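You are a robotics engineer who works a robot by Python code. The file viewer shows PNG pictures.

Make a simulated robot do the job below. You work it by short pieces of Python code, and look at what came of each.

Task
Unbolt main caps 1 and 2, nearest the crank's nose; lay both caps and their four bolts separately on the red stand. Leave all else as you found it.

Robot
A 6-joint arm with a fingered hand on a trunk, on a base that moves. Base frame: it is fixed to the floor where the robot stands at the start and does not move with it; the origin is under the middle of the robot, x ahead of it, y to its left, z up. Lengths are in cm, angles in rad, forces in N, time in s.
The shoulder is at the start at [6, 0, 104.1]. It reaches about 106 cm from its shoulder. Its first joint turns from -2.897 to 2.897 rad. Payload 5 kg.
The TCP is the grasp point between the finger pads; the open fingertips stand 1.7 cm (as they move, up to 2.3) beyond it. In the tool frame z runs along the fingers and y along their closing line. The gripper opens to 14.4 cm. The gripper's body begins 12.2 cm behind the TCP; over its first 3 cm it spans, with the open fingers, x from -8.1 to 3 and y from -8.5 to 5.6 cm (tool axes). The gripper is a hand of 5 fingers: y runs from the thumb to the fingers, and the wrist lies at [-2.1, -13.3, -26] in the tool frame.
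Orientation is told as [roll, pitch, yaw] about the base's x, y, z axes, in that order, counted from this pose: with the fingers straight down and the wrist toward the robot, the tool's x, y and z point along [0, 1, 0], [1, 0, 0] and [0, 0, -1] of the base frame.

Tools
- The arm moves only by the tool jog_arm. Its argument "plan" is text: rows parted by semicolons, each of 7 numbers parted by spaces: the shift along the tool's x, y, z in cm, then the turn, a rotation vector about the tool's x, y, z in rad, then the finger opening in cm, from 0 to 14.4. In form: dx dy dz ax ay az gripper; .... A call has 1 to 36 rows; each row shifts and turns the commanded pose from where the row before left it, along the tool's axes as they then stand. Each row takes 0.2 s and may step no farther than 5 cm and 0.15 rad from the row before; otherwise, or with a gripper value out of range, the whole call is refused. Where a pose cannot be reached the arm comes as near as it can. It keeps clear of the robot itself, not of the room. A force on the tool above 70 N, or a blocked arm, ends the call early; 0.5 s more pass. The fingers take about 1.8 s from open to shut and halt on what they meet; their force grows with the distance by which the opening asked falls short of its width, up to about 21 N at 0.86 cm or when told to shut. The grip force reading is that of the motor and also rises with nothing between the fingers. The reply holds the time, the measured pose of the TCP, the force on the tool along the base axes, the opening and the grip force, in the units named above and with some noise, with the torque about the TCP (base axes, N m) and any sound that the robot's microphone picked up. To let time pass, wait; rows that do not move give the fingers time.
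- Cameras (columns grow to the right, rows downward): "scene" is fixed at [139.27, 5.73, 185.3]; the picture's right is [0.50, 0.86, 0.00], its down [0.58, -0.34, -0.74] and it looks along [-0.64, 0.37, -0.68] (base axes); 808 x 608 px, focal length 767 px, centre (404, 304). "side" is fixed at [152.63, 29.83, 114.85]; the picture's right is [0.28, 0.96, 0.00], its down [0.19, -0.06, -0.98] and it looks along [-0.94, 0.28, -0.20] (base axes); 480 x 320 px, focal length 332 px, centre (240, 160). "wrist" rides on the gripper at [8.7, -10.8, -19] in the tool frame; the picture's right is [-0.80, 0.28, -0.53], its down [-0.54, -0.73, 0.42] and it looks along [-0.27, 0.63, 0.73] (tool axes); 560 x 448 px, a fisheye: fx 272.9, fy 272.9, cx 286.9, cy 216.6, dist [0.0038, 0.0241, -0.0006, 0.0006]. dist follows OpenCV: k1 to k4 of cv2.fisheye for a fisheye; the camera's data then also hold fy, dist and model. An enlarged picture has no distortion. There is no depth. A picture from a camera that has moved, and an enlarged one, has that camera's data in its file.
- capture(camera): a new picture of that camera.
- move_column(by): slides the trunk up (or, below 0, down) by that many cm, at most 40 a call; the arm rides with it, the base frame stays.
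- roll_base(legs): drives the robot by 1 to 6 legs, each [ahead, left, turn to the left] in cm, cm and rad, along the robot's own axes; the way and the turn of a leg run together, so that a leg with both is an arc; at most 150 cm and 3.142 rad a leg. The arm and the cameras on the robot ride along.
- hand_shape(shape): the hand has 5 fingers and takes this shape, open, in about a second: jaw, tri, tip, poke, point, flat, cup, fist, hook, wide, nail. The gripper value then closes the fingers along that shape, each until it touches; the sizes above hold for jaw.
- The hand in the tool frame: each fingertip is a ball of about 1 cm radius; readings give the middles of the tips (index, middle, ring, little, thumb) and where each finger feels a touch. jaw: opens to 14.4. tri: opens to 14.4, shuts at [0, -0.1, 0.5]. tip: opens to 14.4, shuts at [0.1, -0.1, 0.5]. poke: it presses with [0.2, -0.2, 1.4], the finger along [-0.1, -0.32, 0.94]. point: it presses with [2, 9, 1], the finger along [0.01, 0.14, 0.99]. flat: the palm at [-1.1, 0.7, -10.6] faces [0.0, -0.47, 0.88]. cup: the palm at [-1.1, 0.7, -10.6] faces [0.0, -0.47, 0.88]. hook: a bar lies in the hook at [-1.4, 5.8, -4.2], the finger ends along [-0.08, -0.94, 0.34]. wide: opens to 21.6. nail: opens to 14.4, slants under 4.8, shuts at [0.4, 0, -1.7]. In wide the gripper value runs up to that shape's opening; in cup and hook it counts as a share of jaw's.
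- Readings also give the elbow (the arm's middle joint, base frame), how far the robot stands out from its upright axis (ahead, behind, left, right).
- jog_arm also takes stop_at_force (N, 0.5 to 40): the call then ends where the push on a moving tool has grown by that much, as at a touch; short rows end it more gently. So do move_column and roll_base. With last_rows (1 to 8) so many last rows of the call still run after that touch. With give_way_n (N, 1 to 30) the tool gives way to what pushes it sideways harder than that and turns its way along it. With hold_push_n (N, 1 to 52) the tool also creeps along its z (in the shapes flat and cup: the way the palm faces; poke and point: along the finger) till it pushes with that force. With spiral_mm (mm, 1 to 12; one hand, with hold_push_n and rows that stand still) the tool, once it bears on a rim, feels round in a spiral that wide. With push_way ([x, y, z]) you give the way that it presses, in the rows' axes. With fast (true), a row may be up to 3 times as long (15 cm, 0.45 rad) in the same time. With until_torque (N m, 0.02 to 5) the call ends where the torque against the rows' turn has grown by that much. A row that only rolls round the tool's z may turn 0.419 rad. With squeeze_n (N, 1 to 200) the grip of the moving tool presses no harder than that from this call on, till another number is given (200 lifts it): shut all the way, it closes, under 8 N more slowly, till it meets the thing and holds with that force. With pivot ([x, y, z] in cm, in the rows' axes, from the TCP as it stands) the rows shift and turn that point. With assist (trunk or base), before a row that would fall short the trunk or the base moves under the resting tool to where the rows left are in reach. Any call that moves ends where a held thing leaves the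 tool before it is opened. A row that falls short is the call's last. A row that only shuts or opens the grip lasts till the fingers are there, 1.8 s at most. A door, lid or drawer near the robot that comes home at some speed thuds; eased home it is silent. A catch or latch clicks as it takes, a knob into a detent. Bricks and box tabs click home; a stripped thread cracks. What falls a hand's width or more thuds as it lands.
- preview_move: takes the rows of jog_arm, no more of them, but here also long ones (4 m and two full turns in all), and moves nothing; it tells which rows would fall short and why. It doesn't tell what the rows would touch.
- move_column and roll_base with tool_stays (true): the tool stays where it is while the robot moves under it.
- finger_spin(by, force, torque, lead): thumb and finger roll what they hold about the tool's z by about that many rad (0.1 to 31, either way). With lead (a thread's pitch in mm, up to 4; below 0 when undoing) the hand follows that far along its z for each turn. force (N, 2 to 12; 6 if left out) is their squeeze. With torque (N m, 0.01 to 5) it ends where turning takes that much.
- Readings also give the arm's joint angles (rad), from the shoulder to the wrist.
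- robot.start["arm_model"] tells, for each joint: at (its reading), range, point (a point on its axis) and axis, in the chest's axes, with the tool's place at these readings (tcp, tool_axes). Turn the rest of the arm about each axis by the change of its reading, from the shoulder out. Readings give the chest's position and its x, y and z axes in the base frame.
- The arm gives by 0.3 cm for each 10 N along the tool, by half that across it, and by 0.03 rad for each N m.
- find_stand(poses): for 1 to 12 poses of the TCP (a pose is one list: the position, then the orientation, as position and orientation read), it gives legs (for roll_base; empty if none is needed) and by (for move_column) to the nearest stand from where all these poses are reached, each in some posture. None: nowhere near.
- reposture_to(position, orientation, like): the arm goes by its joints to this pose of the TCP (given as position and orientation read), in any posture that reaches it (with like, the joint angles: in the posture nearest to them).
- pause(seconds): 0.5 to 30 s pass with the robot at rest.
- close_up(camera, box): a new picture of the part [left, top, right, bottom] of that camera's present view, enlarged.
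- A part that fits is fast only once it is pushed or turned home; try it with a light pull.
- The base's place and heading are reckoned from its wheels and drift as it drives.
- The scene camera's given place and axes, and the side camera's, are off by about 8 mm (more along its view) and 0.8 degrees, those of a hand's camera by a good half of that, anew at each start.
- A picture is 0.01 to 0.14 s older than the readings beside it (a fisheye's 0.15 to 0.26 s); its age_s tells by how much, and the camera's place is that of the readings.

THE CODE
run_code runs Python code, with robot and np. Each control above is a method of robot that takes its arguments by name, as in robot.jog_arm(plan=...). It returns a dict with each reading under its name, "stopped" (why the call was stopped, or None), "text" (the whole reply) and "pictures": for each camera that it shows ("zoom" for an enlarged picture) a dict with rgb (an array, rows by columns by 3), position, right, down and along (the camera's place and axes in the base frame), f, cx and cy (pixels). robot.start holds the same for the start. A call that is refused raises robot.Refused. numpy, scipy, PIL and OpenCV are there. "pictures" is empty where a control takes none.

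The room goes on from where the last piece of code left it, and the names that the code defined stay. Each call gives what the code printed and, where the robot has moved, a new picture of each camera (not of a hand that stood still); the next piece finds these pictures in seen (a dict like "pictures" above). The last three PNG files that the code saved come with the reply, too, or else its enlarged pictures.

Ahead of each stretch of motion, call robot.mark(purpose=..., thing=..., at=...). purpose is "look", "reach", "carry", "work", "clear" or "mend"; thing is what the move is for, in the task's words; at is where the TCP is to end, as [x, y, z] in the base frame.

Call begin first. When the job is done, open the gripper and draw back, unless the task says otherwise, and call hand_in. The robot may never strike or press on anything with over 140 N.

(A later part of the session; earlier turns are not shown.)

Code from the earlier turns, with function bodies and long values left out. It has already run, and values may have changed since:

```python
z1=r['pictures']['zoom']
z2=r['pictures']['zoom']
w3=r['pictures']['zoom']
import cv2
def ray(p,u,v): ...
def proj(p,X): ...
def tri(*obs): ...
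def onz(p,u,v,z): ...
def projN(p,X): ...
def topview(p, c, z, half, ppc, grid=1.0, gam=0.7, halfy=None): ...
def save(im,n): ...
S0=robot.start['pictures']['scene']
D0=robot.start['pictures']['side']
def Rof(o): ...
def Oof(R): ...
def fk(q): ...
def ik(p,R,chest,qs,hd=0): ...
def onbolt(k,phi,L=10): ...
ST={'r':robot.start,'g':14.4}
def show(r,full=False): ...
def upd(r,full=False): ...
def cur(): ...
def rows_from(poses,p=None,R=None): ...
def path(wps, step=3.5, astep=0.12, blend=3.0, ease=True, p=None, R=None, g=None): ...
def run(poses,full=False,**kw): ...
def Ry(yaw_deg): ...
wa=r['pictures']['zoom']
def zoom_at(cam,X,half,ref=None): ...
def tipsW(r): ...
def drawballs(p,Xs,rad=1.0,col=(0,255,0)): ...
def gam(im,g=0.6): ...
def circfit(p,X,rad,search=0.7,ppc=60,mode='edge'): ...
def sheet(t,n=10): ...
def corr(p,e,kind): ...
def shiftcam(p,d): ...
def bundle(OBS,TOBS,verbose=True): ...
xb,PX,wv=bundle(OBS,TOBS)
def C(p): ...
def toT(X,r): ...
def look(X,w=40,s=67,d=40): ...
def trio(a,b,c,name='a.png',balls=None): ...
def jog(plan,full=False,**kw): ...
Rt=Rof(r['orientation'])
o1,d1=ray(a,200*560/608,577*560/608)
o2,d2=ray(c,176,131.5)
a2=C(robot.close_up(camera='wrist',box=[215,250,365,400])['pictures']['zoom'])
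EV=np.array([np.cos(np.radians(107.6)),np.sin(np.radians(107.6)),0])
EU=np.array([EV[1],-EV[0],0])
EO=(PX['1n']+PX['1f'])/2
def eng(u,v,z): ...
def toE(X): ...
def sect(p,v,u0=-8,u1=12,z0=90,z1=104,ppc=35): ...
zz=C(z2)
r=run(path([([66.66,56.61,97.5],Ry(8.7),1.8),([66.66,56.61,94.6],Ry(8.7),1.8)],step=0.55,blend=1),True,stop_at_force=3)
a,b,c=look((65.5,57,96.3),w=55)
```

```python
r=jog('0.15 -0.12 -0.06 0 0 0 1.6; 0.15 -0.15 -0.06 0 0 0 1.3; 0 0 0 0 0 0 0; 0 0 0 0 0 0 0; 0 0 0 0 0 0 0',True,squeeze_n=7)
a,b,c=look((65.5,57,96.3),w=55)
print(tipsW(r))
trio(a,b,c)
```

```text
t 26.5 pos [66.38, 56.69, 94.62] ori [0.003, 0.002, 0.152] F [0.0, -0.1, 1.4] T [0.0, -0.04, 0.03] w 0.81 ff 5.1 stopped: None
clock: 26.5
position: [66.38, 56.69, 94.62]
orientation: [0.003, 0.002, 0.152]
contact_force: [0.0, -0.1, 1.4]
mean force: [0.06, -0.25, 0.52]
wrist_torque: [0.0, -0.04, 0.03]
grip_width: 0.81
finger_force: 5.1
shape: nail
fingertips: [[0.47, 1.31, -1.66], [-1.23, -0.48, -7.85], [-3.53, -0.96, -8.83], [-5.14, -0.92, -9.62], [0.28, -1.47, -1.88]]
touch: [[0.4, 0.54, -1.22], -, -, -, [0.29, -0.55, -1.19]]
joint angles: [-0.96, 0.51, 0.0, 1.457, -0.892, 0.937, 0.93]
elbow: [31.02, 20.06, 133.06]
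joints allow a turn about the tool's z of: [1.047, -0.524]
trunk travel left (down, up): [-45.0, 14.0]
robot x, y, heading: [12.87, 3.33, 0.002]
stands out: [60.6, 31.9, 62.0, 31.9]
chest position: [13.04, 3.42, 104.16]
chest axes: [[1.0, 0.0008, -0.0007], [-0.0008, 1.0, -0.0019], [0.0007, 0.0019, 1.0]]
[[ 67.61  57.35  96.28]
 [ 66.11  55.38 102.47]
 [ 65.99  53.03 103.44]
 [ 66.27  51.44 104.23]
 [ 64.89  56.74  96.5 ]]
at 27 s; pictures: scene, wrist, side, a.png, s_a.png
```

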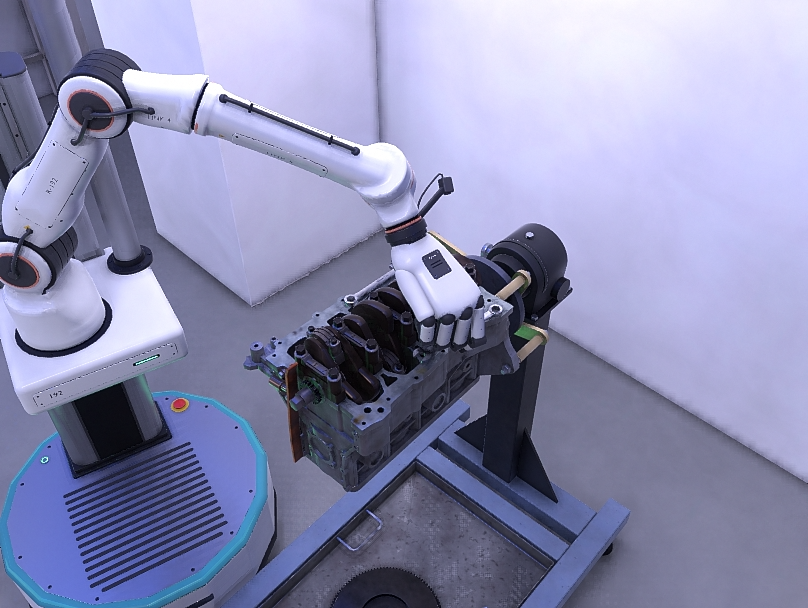

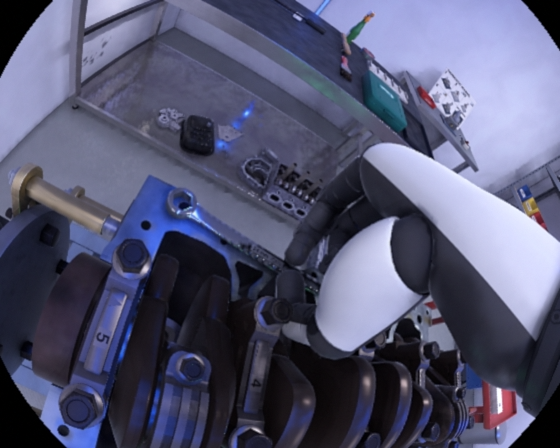

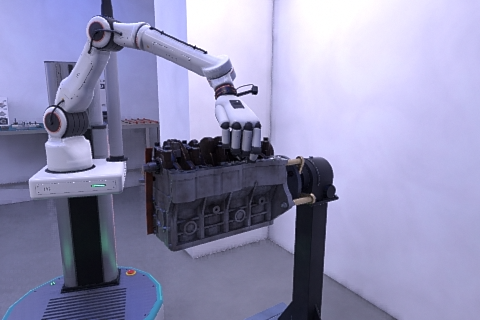

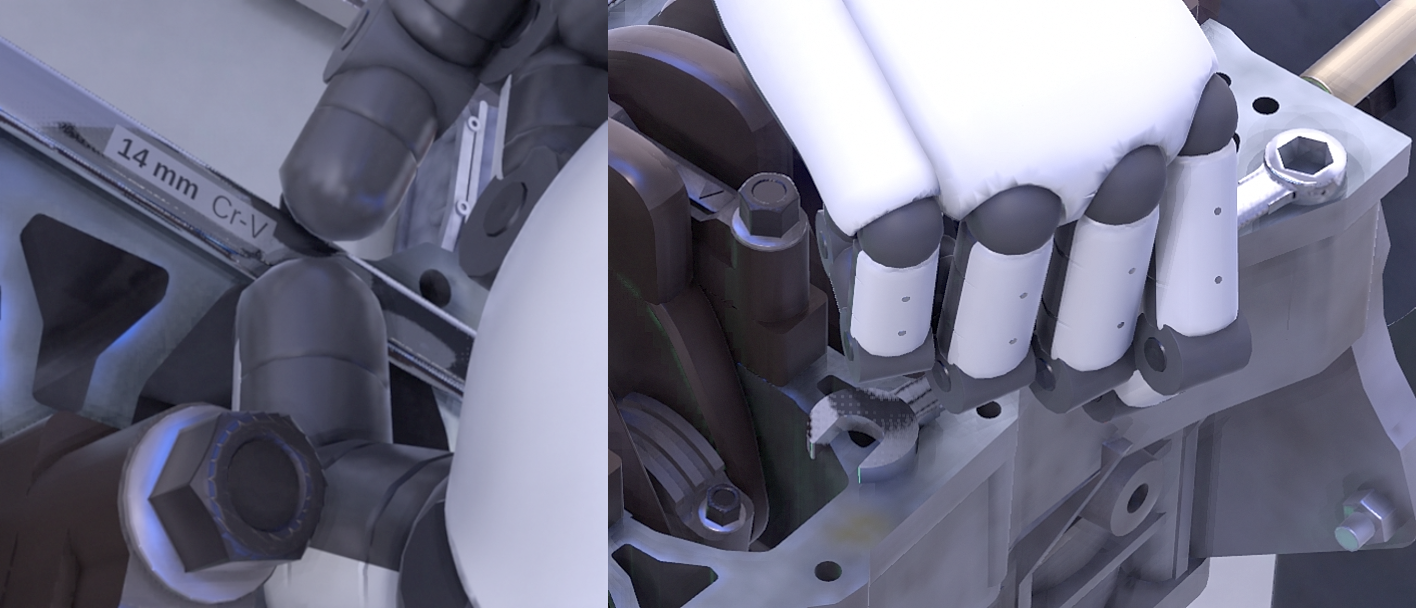

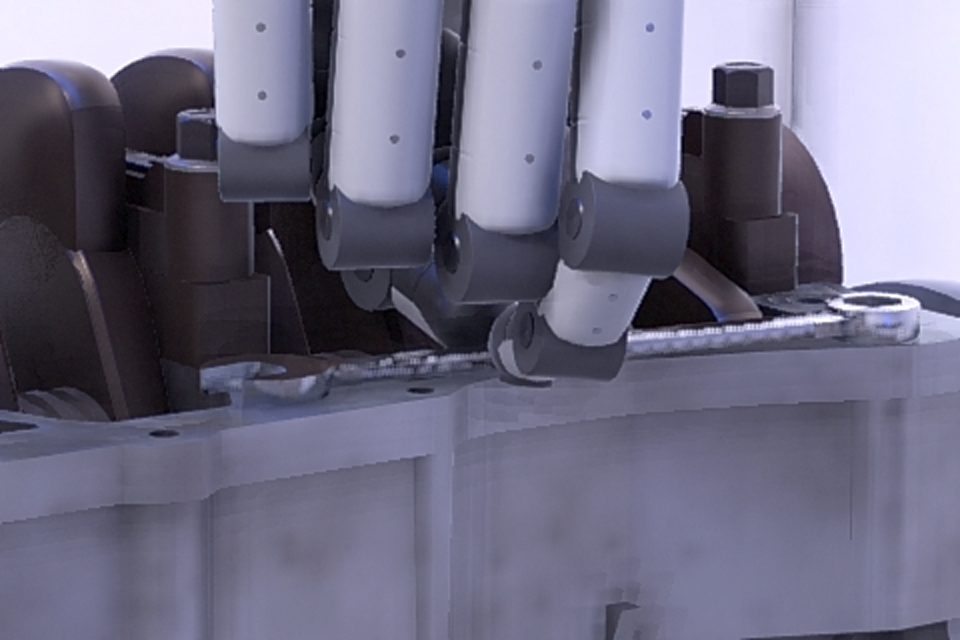

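```python
RG2=r
robot.mark(purpose='carry',thing='14 mm spanner',at=[66.4,56.7,103])
r=jog('0 0 -0.2 0 0 0 0; 0 0 -0.3 0 0 0 0; 0 0 -0.5 0 0 0 0; 0 0 -0.5 0 0 0 0',True)
a,b,c=look((65.5,61,97.5),w=75,s=80)
print(tipsW(r))
trio(a,b,c)
```

```text
t 27.8 pos [66.29, 56.72, 95.97] ori [0.003, 0.002, 0.152] F [0.7, -0.6, -0.8] T [-0.03, 0.01, 0.0] w 0.74 ff 6.4 stopped: None
clock: 27.8
position: [66.29, 56.72, 95.97]
orientation: [0.003, 0.002, 0.152]
contact_force: [0.7, -0.6, -0.8]
wrist_torque: [-0.03, 0.01, 0.0]
grip_width: 0.74
finger_force: 6.4
shape: nail
fingertips: [[0.47, 1.31, -1.66], [-1.17, -0.4, -7.94], [-3.6, -0.73, -8.88], [-5.21, -0.9, -9.66], [0.35, -1.44, -1.77]]
touch: [[0.3, 0.65, -1.15], -, -, -, [0.16, -0.61, -0.94]]
joint angles: [-0.96, 0.497, 0.0, 1.442, -0.885, 0.965, 0.899]
elbow: [30.3, 19.8, 133.31]
joints allow a turn about the tool's z of: [1.047, -2.094]
trunk travel left (down, up): [-45.0, 14.0]
robot x, y, heading: [12.87, 3.33, 0.002]
stands out: [60.6, 31.9, 62.0, 31.9]
chest position: [13.04, 3.42, 104.15]
chest axes: [[1.0, 0.0008, -0.0008], [-0.0008, 1.0, -0.0019], [0.0008, 0.0019, 1.0]]
[[ 67.52  57.38  97.63]
 [ 66.09  55.48 103.91]
 [ 66.14  53.03 104.84]
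 [ 66.21  51.41 105.62]
 [ 64.82  56.84  97.74]]
at 28 s; pictures: scene, wrist, side, a.png, s_a.png
```

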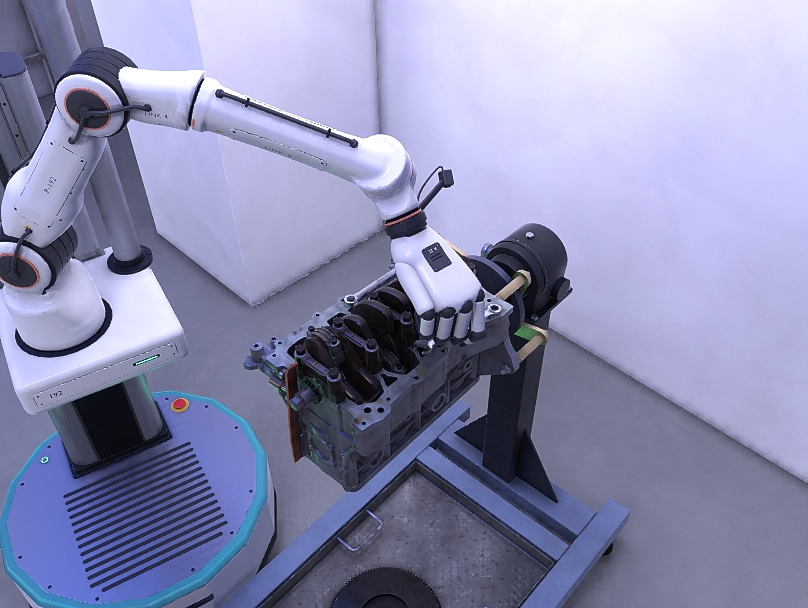

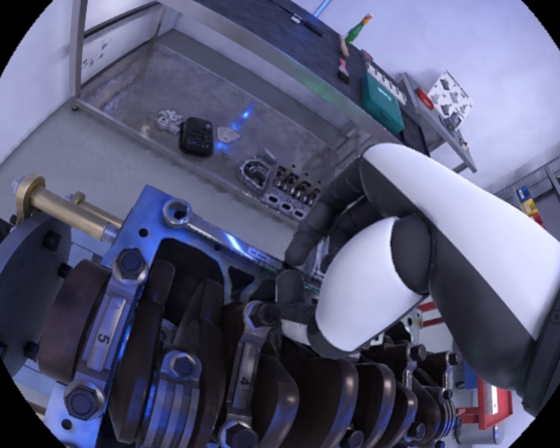

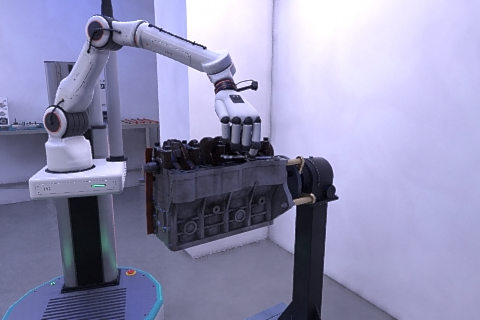

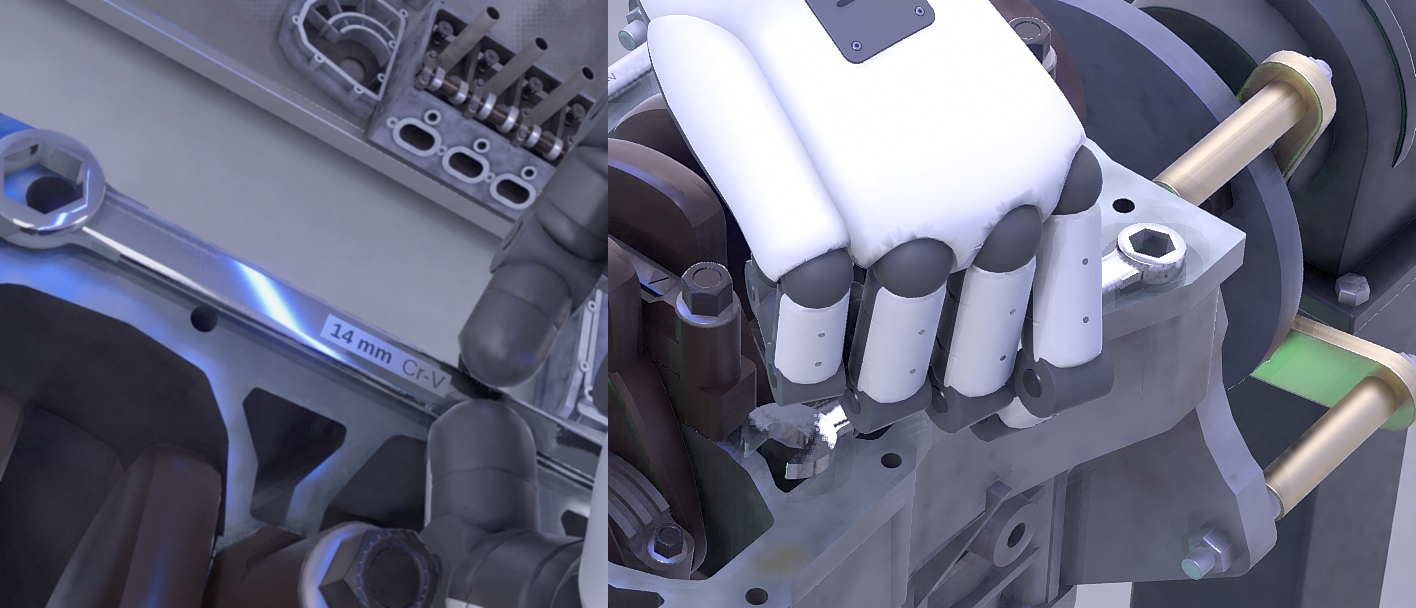

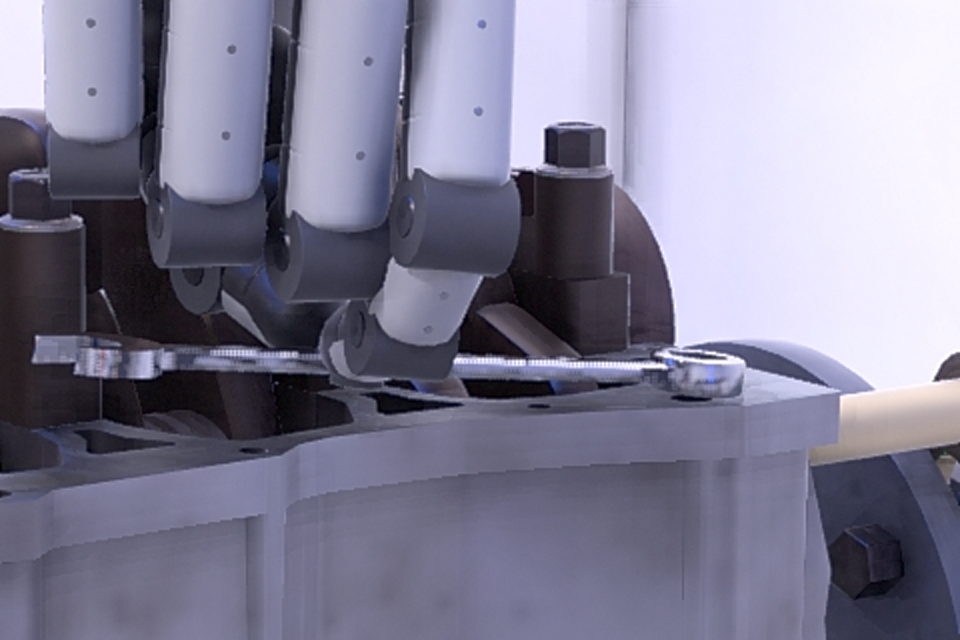

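```python
r=jog('0 0 0 0 0 0 0; 0 0 0 0 0 0 0',squeeze_n=13); print(r['fingertips'],r.get('touch'))
if r['grip_width']>0.5:
    r=jog('0 0 0 0 0 0 0; 0 0 0 0 0 0 0; 0 0 -0.3 0 0 0 0; 0 0 -0.4 0 0 0 0; 0 0 0 0 0 0 0; 0 0 0 0 0 0 0',True,squeeze_n=200)
a,b,c=look((65.5,61,97.5),w=75,s=80)
trio(a,b,c)
```

```text
t 28.7 pos [66.28, 56.72, 95.96] ori [0.003, 0.002, 0.152] F [0.4, 0.0, -0.4] T [-0.02, 0.03, 0.02] w 0.51 ff 12.4 stopped: None
[[0.64, 1.11, -1.75], [-1.24, -0.42, -8.2], [-3.57, -0.73, -9.17], [-5.2, -0.82, -9.87], [0.35, -1.44, -1.77]] [[0.32, 0.45, -1.2], None, None, None, [0.3, -0.57, -0.84]]
t 30.1 pos [66.34, 56.62, 96.81] ori [0.003, 0.002, 0.152] F [-0.4, 1.1, -0.9] T [-0.06, 0.01, -0.06] w 0.2 ff 21.5 stopped: None
clock: 30.1
position: [66.34, 56.62, 96.81]
orientation: [0.003, 0.002, 0.152]
contact_force: [-0.4, 1.1, -0.9]
mean force: [0.08, 0.17, -0.94]
wrist_torque: [-0.06, 0.01, -0.06]
grip_width: 0.2
finger_force: 21.5
shape: nail
fingertips: [[0.51, 1.0, -1.69], [-1.11, -0.45, -8.3], [-3.6, -0.64, -9.27], [-5.29, -0.85, -9.91], [0.38, -1.4, -1.7]]
touch: [[0.28, 0.26, -1.15], -, -, -, [0.48, -0.66, -0.55]]
joint angles: [-0.96, 0.492, 0.0, 1.433, -0.881, 0.981, 0.883]
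elbow: [30.59, 19.43, 133.55]
joints allow a turn about the tool's z of: [1.047, -2.094]
trunk travel left (down, up): [-45.0, 14.0]
robot x, y, heading: [12.87, 3.33, 0.002]
stands out: [60.3, 31.9, 62.0, 31.9]
chest position: [13.04, 3.43, 104.15]
chest axes: [[1.0, 0.0008, -0.0008], [-0.0008, 1.0, -0.002], [0.0008, 0.002, 1.0]]
at 30 s; pictures: scene, wrist, side, a.png, s_a.png
```

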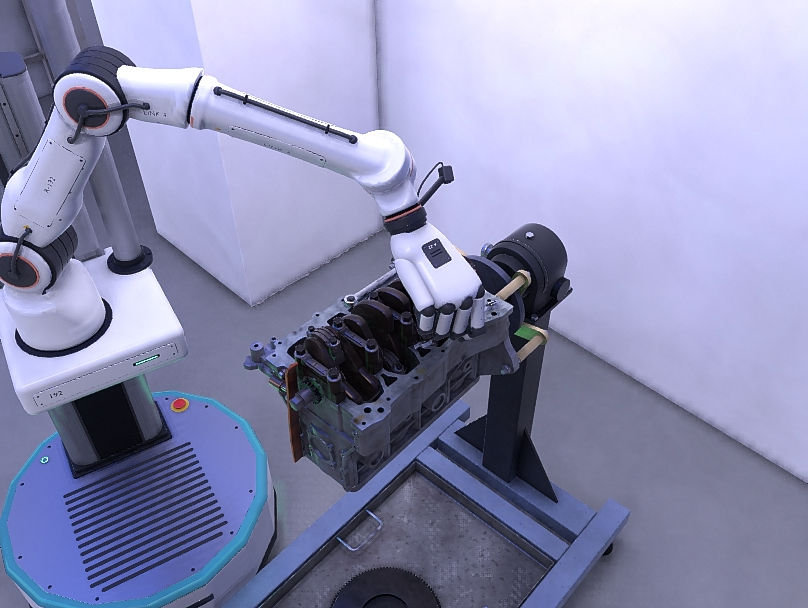

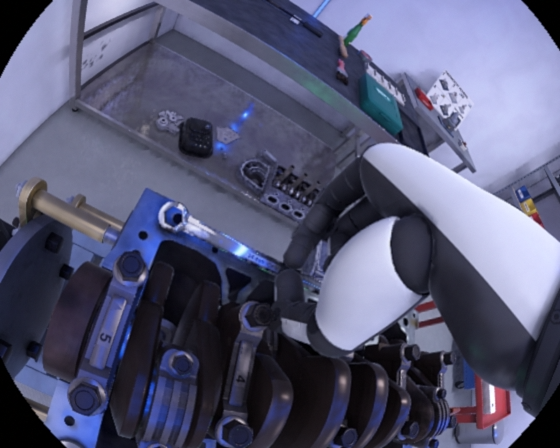

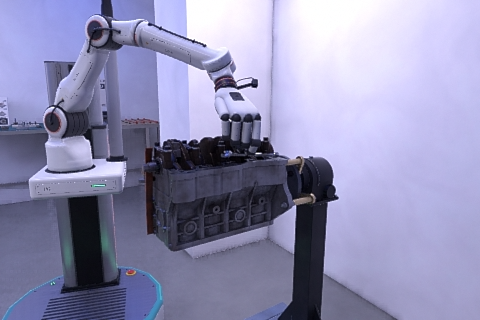

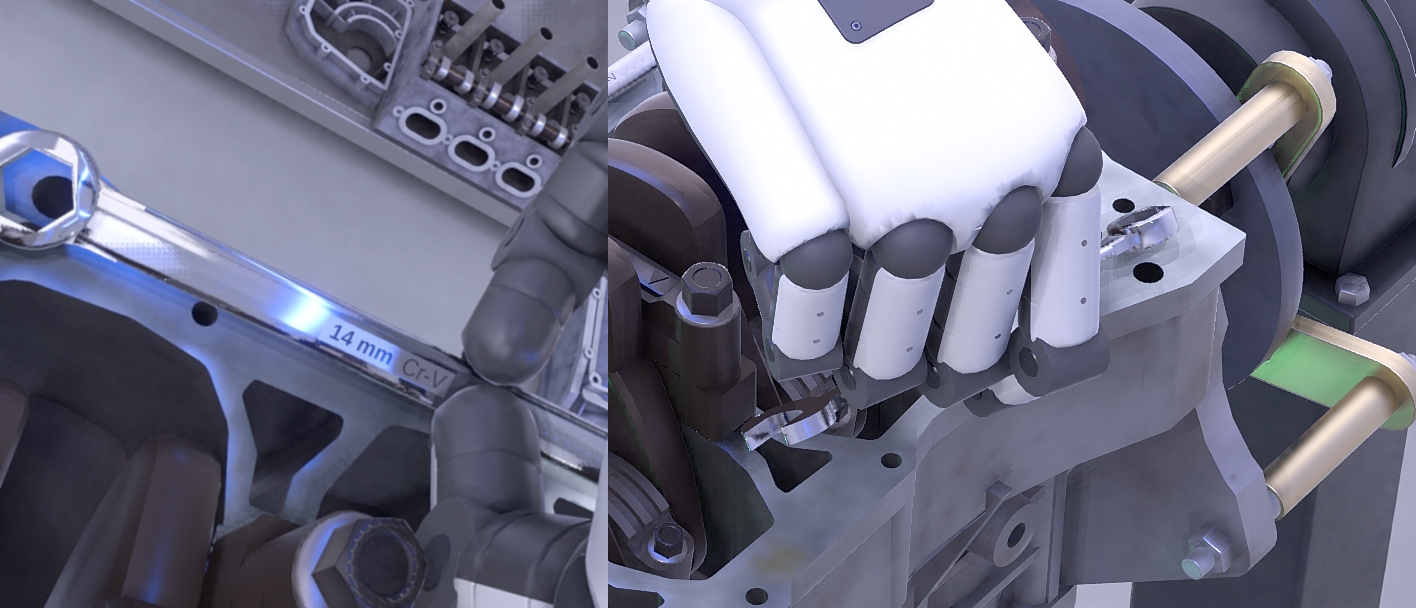

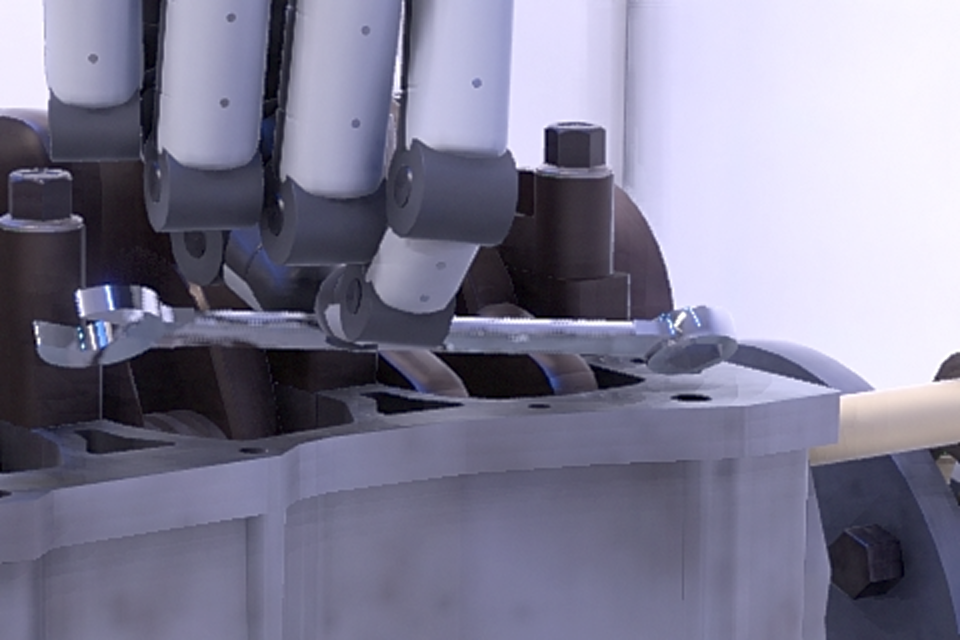

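```python
import time
t0=time.time(); x=robot.capture(camera='side'); print(x.keys(),x['text'],time.time()-t0)
x=robot.preview_move(plan='0 0 0 0 0 0 0'); print(x.keys())
print('ring',tri((a,42*560/608,190*560/608),(b,1142-608,218)), tri((b,1142-608,218),(c,345,166)))
```

```text
dict_keys(['stopped', 'text', 'taken', 'pictures']) taken 0.5491416454315186
dict_keys(['stopped', 'text', 'every row is in reach', 'fingertips at the last pose, as now bent (base frame)', 'pictures'])
ring (array([63.94, 66.74, 97.05]), array([0.17, 0.17])) (array([63.76, 67.05, 96.83]), array([0.03, 0.03]))
at 30 s; pictures: scene, wrist, side
```

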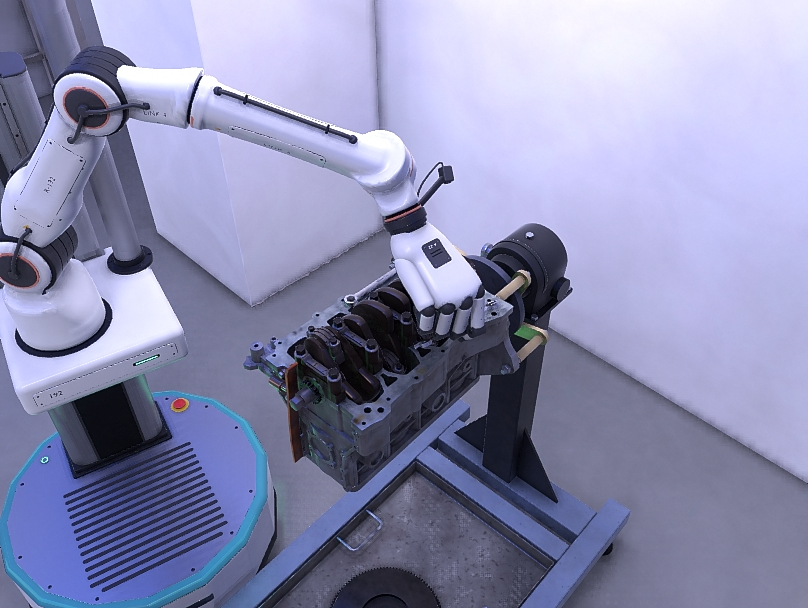

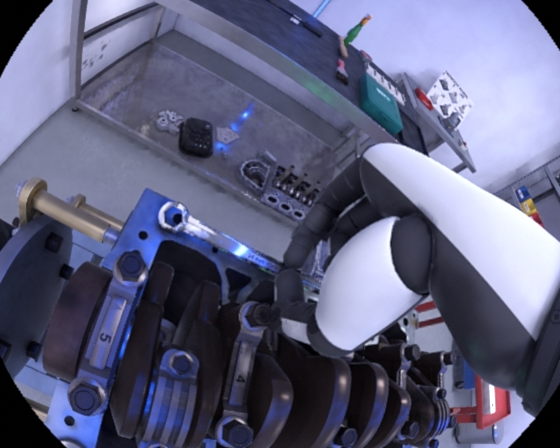

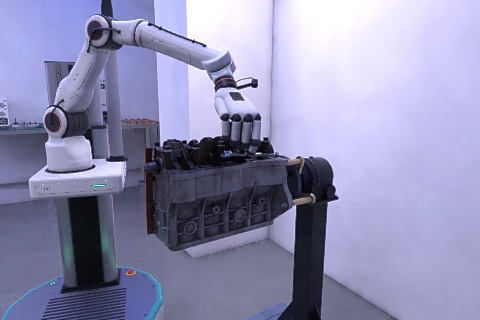

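```python
robot.mark(purpose='mend',thing='14 mm spanner',at=[66.9,54.5,95.1])
p,R=cur()
r=run(path([([66.9,54.7,96.3],R,0),([66.95,54.52,95.15],R,0)],step=0.55,blend=0.8),True,stop_at_force=3)
a,b,c=look((65.5,57,96.5),w=75,s=80)
trio(a,b,c)
```

```text
t 32.0 pos [66.81, 54.6, 95.14] ori [0.007, 0.004, 0.15] F [0.5, 0.7, 0.1] T [0.15, 0.04, -0.03] w 0.19 ff 20.4 stopped: None
clock: 32.0
position: [66.81, 54.6, 95.14]
orientation: [0.007, 0.004, 0.15]
contact_force: [0.5, 0.7, 0.1]
wrist_torque: [0.15, 0.04, -0.03]
grip_width: 0.19
finger_force: 20.4
shape: nail
fingertips: [[0.51, 1.0, -1.69], [-1.11, -0.45, -8.3], [-3.59, -0.54, -9.35], [-5.27, -0.71, -10.07], [0.38, -1.4, -1.7]]
touch: [[0.33, 0.39, -1.22], -, -, -, [0.06, -0.74, -0.65]]
joint angles: [-0.93, 0.464, 0.0, 1.51, -0.874, 0.908, 0.916]
elbow: [30.6, 18.62, 134.12]
joints allow a turn about the tool's z of: [1.222, -0.524]
trunk travel left (down, up): [-45.0, 14.0]
robot x, y, heading: [12.87, 3.33, 0.002]
stands out: [61.0, 31.9, 59.8, 31.9]
chest position: [13.04, 3.42, 104.16]
chest axes: [[1.0, 0.0008, -0.0007], [-0.0008, 1.0, -0.0018], [0.0007, 0.0018, 1.0]]
at 32 s; pictures: scene, wrist, side, a.png, s_a.png
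```

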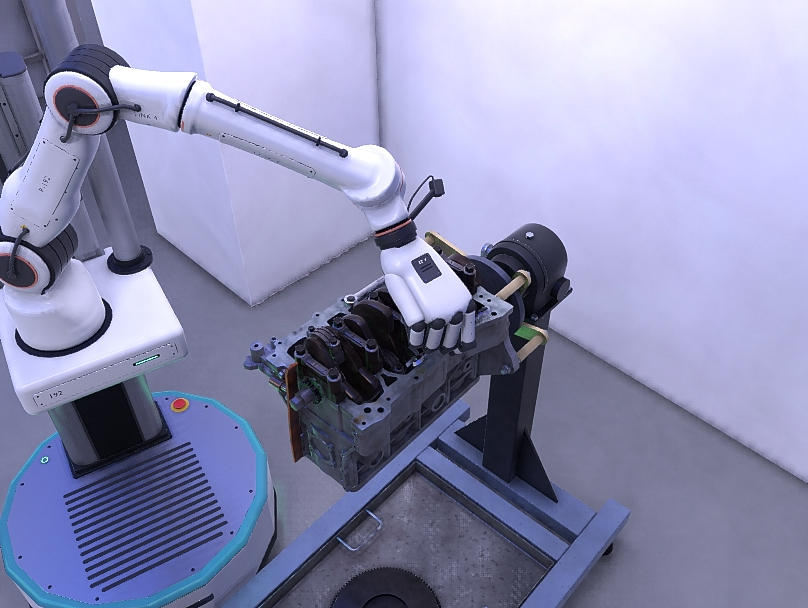

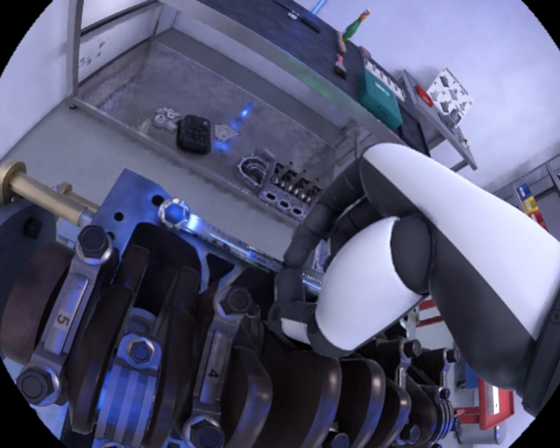

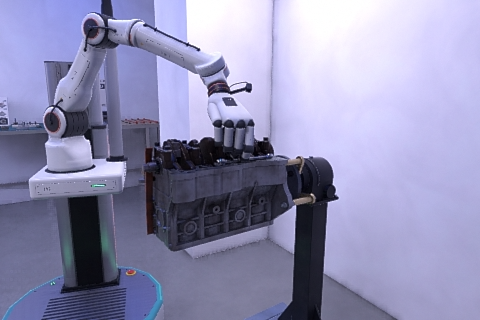

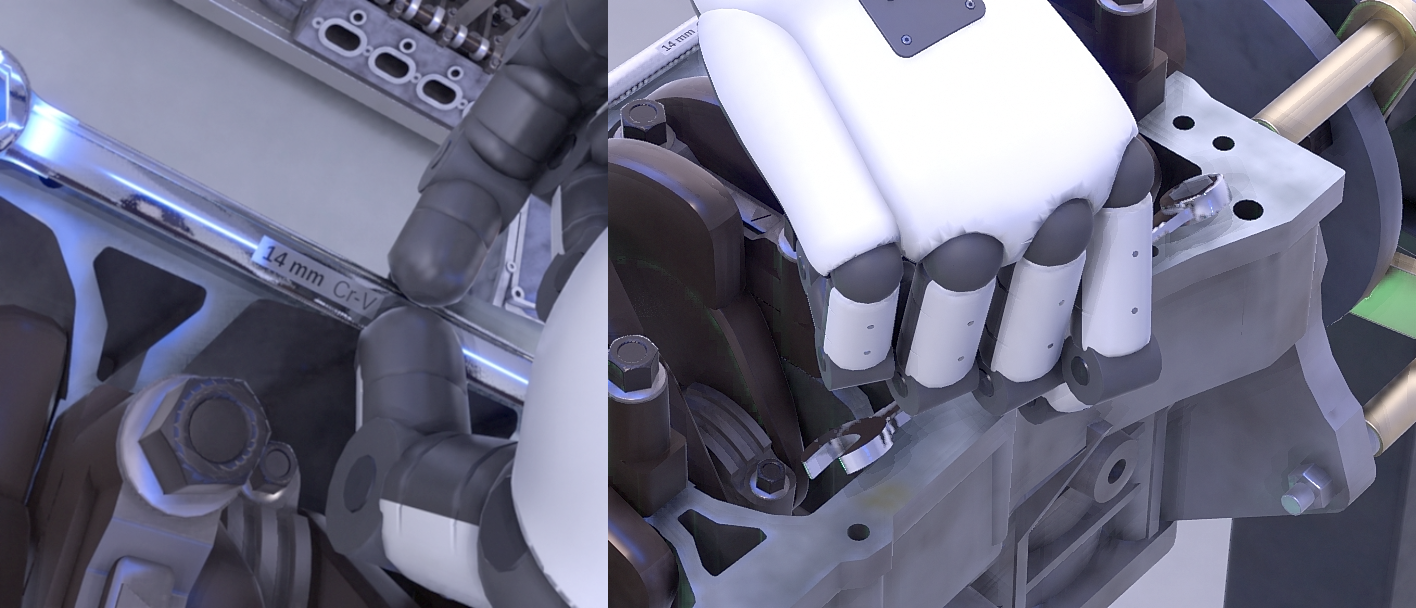

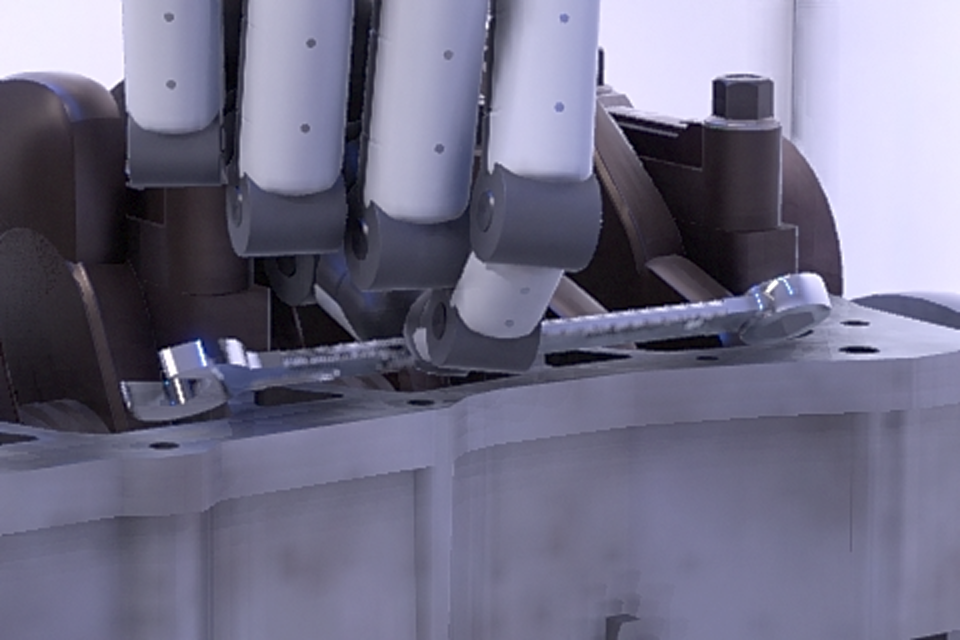

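```python
def topE(p,z,u0,u1,v0,v1,ppc=40,g=0.6):
    us=np.arange(u0,u1,1/ppc); vs=np.arange(v1,v0,-1/ppc); U,V=np.meshgrid(us,vs)
    P=EO+U[...,None]*EU+V[...,None]*EV+np.array([0,0,z])
    x,y=projN(p,P); im=gam(cv2.remap(np.ascontiguousarray(p['rgb']),x.astype('f4'),y.astype('f4'),cv2.INTER_CUBIC),g)
    for u in range(u0,u1):
        for v in range(v0,v1): cv2.circle(im,(int((u-u0)*ppc),int((v1-v)*ppc)),1,(255,255,0),-1)
        cv2.putText(im,str(u),(int((u-u0)*ppc)-4,12),0,0.35,(255,255,0),1)
    for v in range(v0,v1): cv2.putText(im,str(v),(2,int((v1-v)*ppc)+4),0,0.35,(255,255,0),1)
    return im
save(np.hstack([topE(C(z1),95.35,2,14,-7,18),topE(C(wa),95.35,2,14,-7,18),topE(C(w3),95.35,2,14,-7,18)]),'b.png')
RH=ST['r']
ring=tri((b,1196-608,192),(c,396,151)); print(ring, toT(ring[0],RH))
for n,ub,uc in [('outer tip top',(840-608,461),(163/2,348/2)),('outer tip bottom',(848-608,472),(176/2,375/2)),('inner tip top',(804-608,463),(122/2,385/2)),('inner tip bottom',(812-608,478),(134/2,415/2))]:
    X=tri((b,*ub),(c,*uc)); print(n,X,toT(X[0],RH))
ar=C(zoom_at('wrist',ring[0],30)); br=C(zoom_at('scene',ring[0],67,S0)); cr=C(zoom_at('side',ring[0],40,D0))
trio(ar,br,cr)
```

```text
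(array([64.18, 65.05, 96.52]), array([0.08, 0.08])) [10.73 -1.05 -1.3 ]
outer tip top (array([69.15, 48.27, 97.23]), array([0.06, 0.06])) [-6.59  1.36 -2.14]
outer tip bottom (array([69.17, 48.55, 96.61]), array([0.07, 0.07])) [-6.32  1.43 -1.52]
inner tip top (array([67.81, 47.7 , 96.17]), array([0.01, 0.01])) [-6.97 -0.04 -1.08]
inner tip bottom (array([67.94, 47.92, 95.5 ]), array([0.01, 0.01])) [-6.77  0.12 -0.4 ]
at 32 s; pictures: b.png, a.png, s_a.png
```

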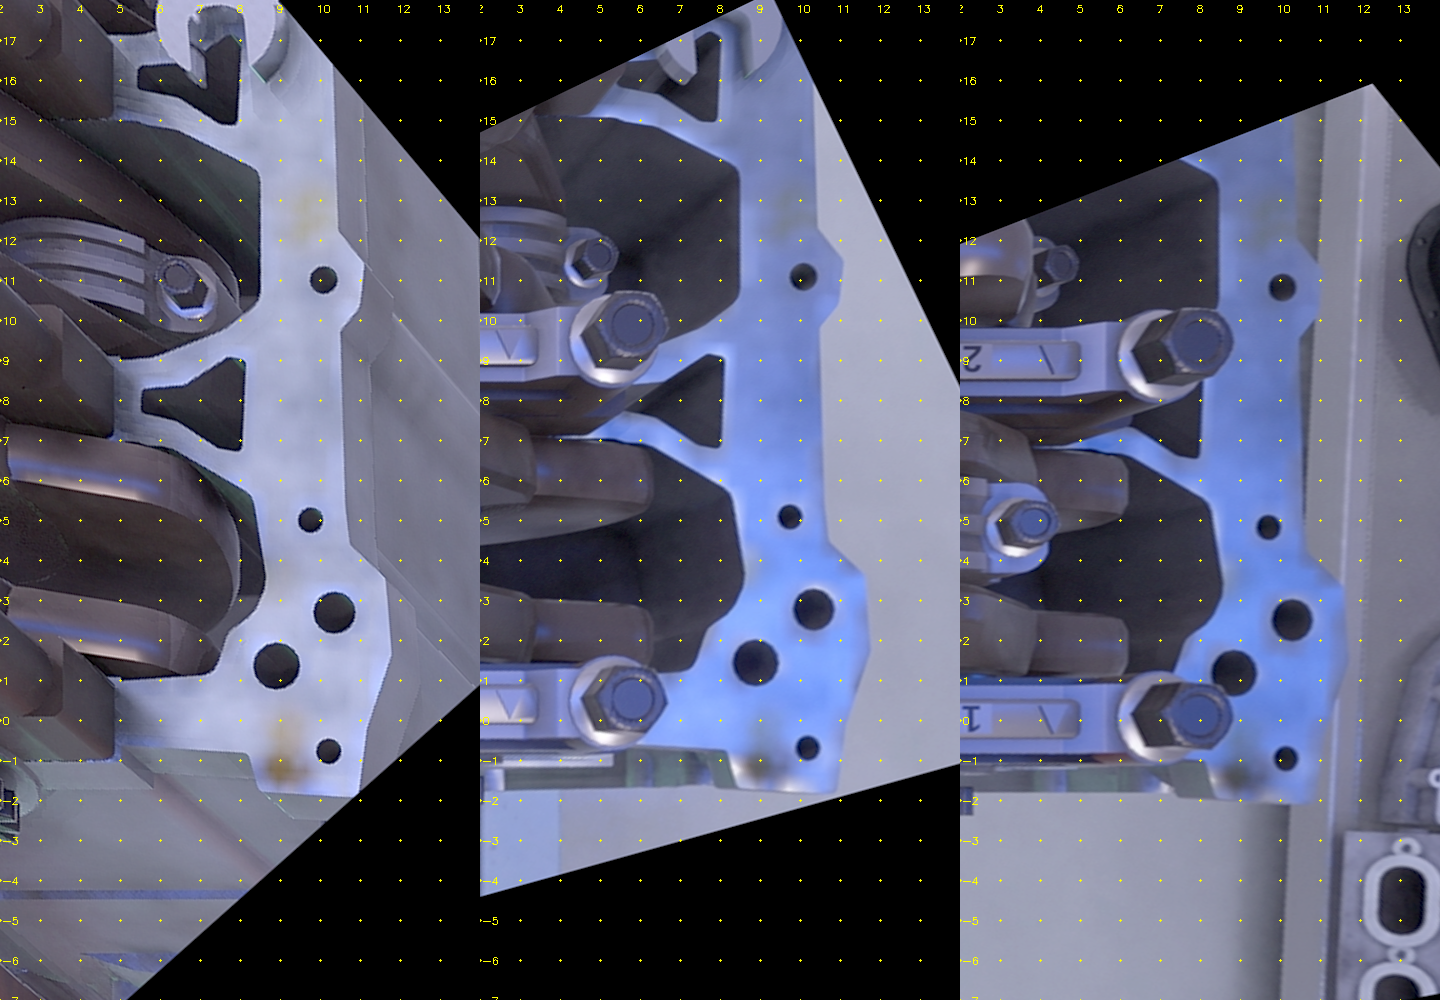

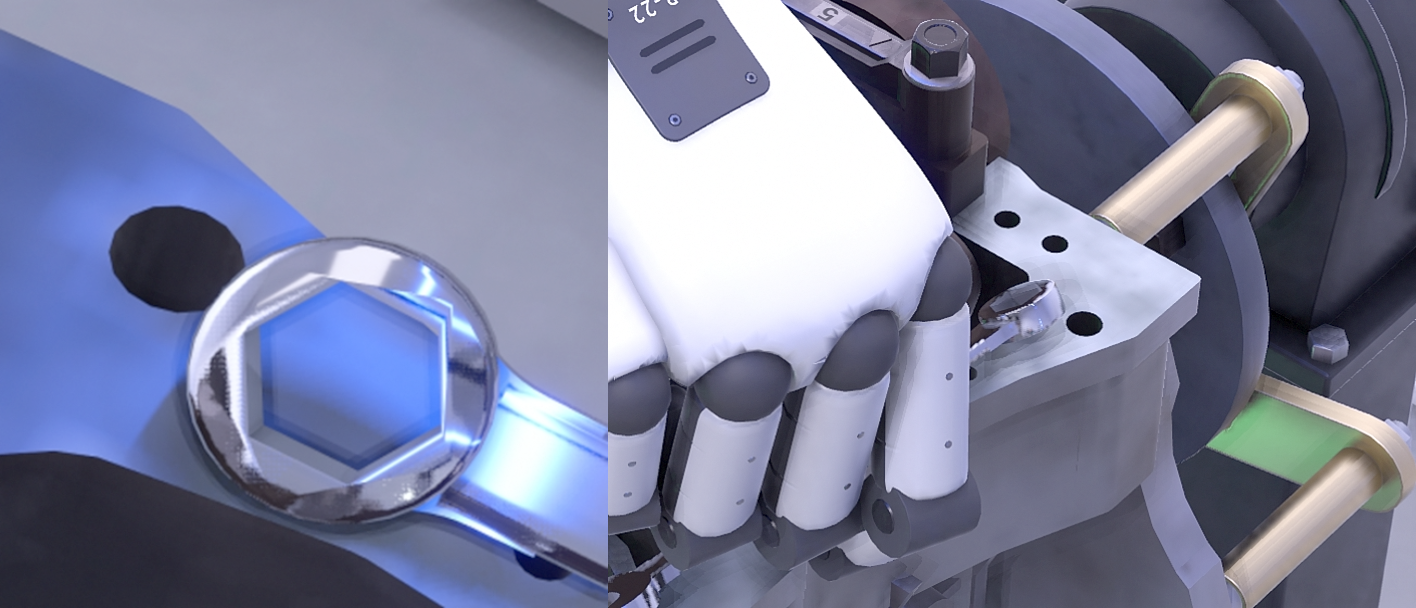

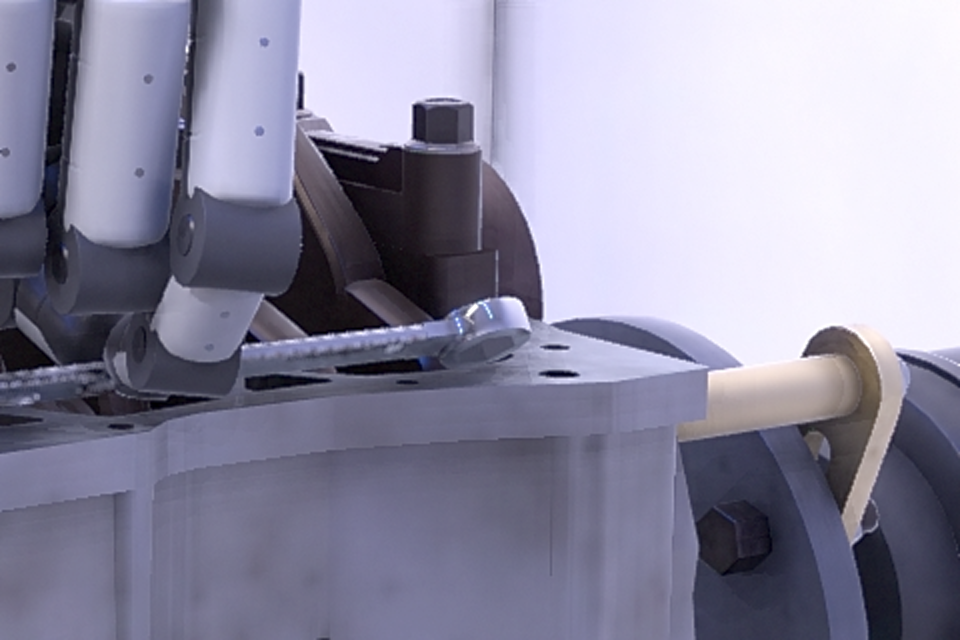

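```python
Rp=Ry(17.6)
pinch=eng(9.75,-2.17,0); tgt=pinch-Rp@np.array([0.35,-0.17,0]); print(tgt)
robot.mark(purpose='carry',thing='14 mm spanner',at=[tgt[0],tgt[1],95.2])
p,R=cur()
r=run(path([(p+[0.15,0,2.8],R,0)],step=0.7),True)
a,b,c=look((65.5,57,99),w=75,s=80)
trio(a,b,c)
```

```text
[74.41 35.11  0.  ]
t 33.6 pos [67.0, 54.6, 97.98] ori [0.001, 0.001, 0.15] F [0.8, 0.3, -0.5] T [-0.04, 0.0, -0.03] w 0.06 ff 21.1 stopped: None
clock: 33.6
position: [67.0, 54.6, 97.98]
orientation: [0.001, 0.001, 0.15]
contact_force: [0.8, 0.3, -0.5]
wrist_torque: [-0.04, 0.0, -0.03]
grip_width: 0.06
finger_force: 21.1
shape: nail
fingertips: [[0.51, 1.0, -1.69], [-1.11, -0.45, -8.3], [-3.59, -0.54, -9.35], [-5.27, -0.71, -10.07], [0.38, -1.4, -1.7]]
touch: [[0.45, 0.41, -1.18], -, -, -, [0.37, -0.69, -0.59]]
joint angles: [-0.929, 0.447, 0.0, 1.47, -0.862, 0.969, 0.846]
elbow: [30.53, 18.29, 134.12]
joints allow a turn about the tool's z of: [1.222, -2.269]
trunk travel left (down, up): [-45.0, 14.0]
robot x, y, heading: [12.87, 3.33, 0.002]
stands out: [61.1, 31.9, 59.9, 31.9]
chest position: [13.04, 3.42, 104.15]
chest axes: [[1.0, 0.0008, -0.0008], [-0.0008, 1.0, -0.0019], [0.0008, 0.0019, 1.0]]
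at 34 s; pictures: scene, wrist, side, a.png, s_a.png
```

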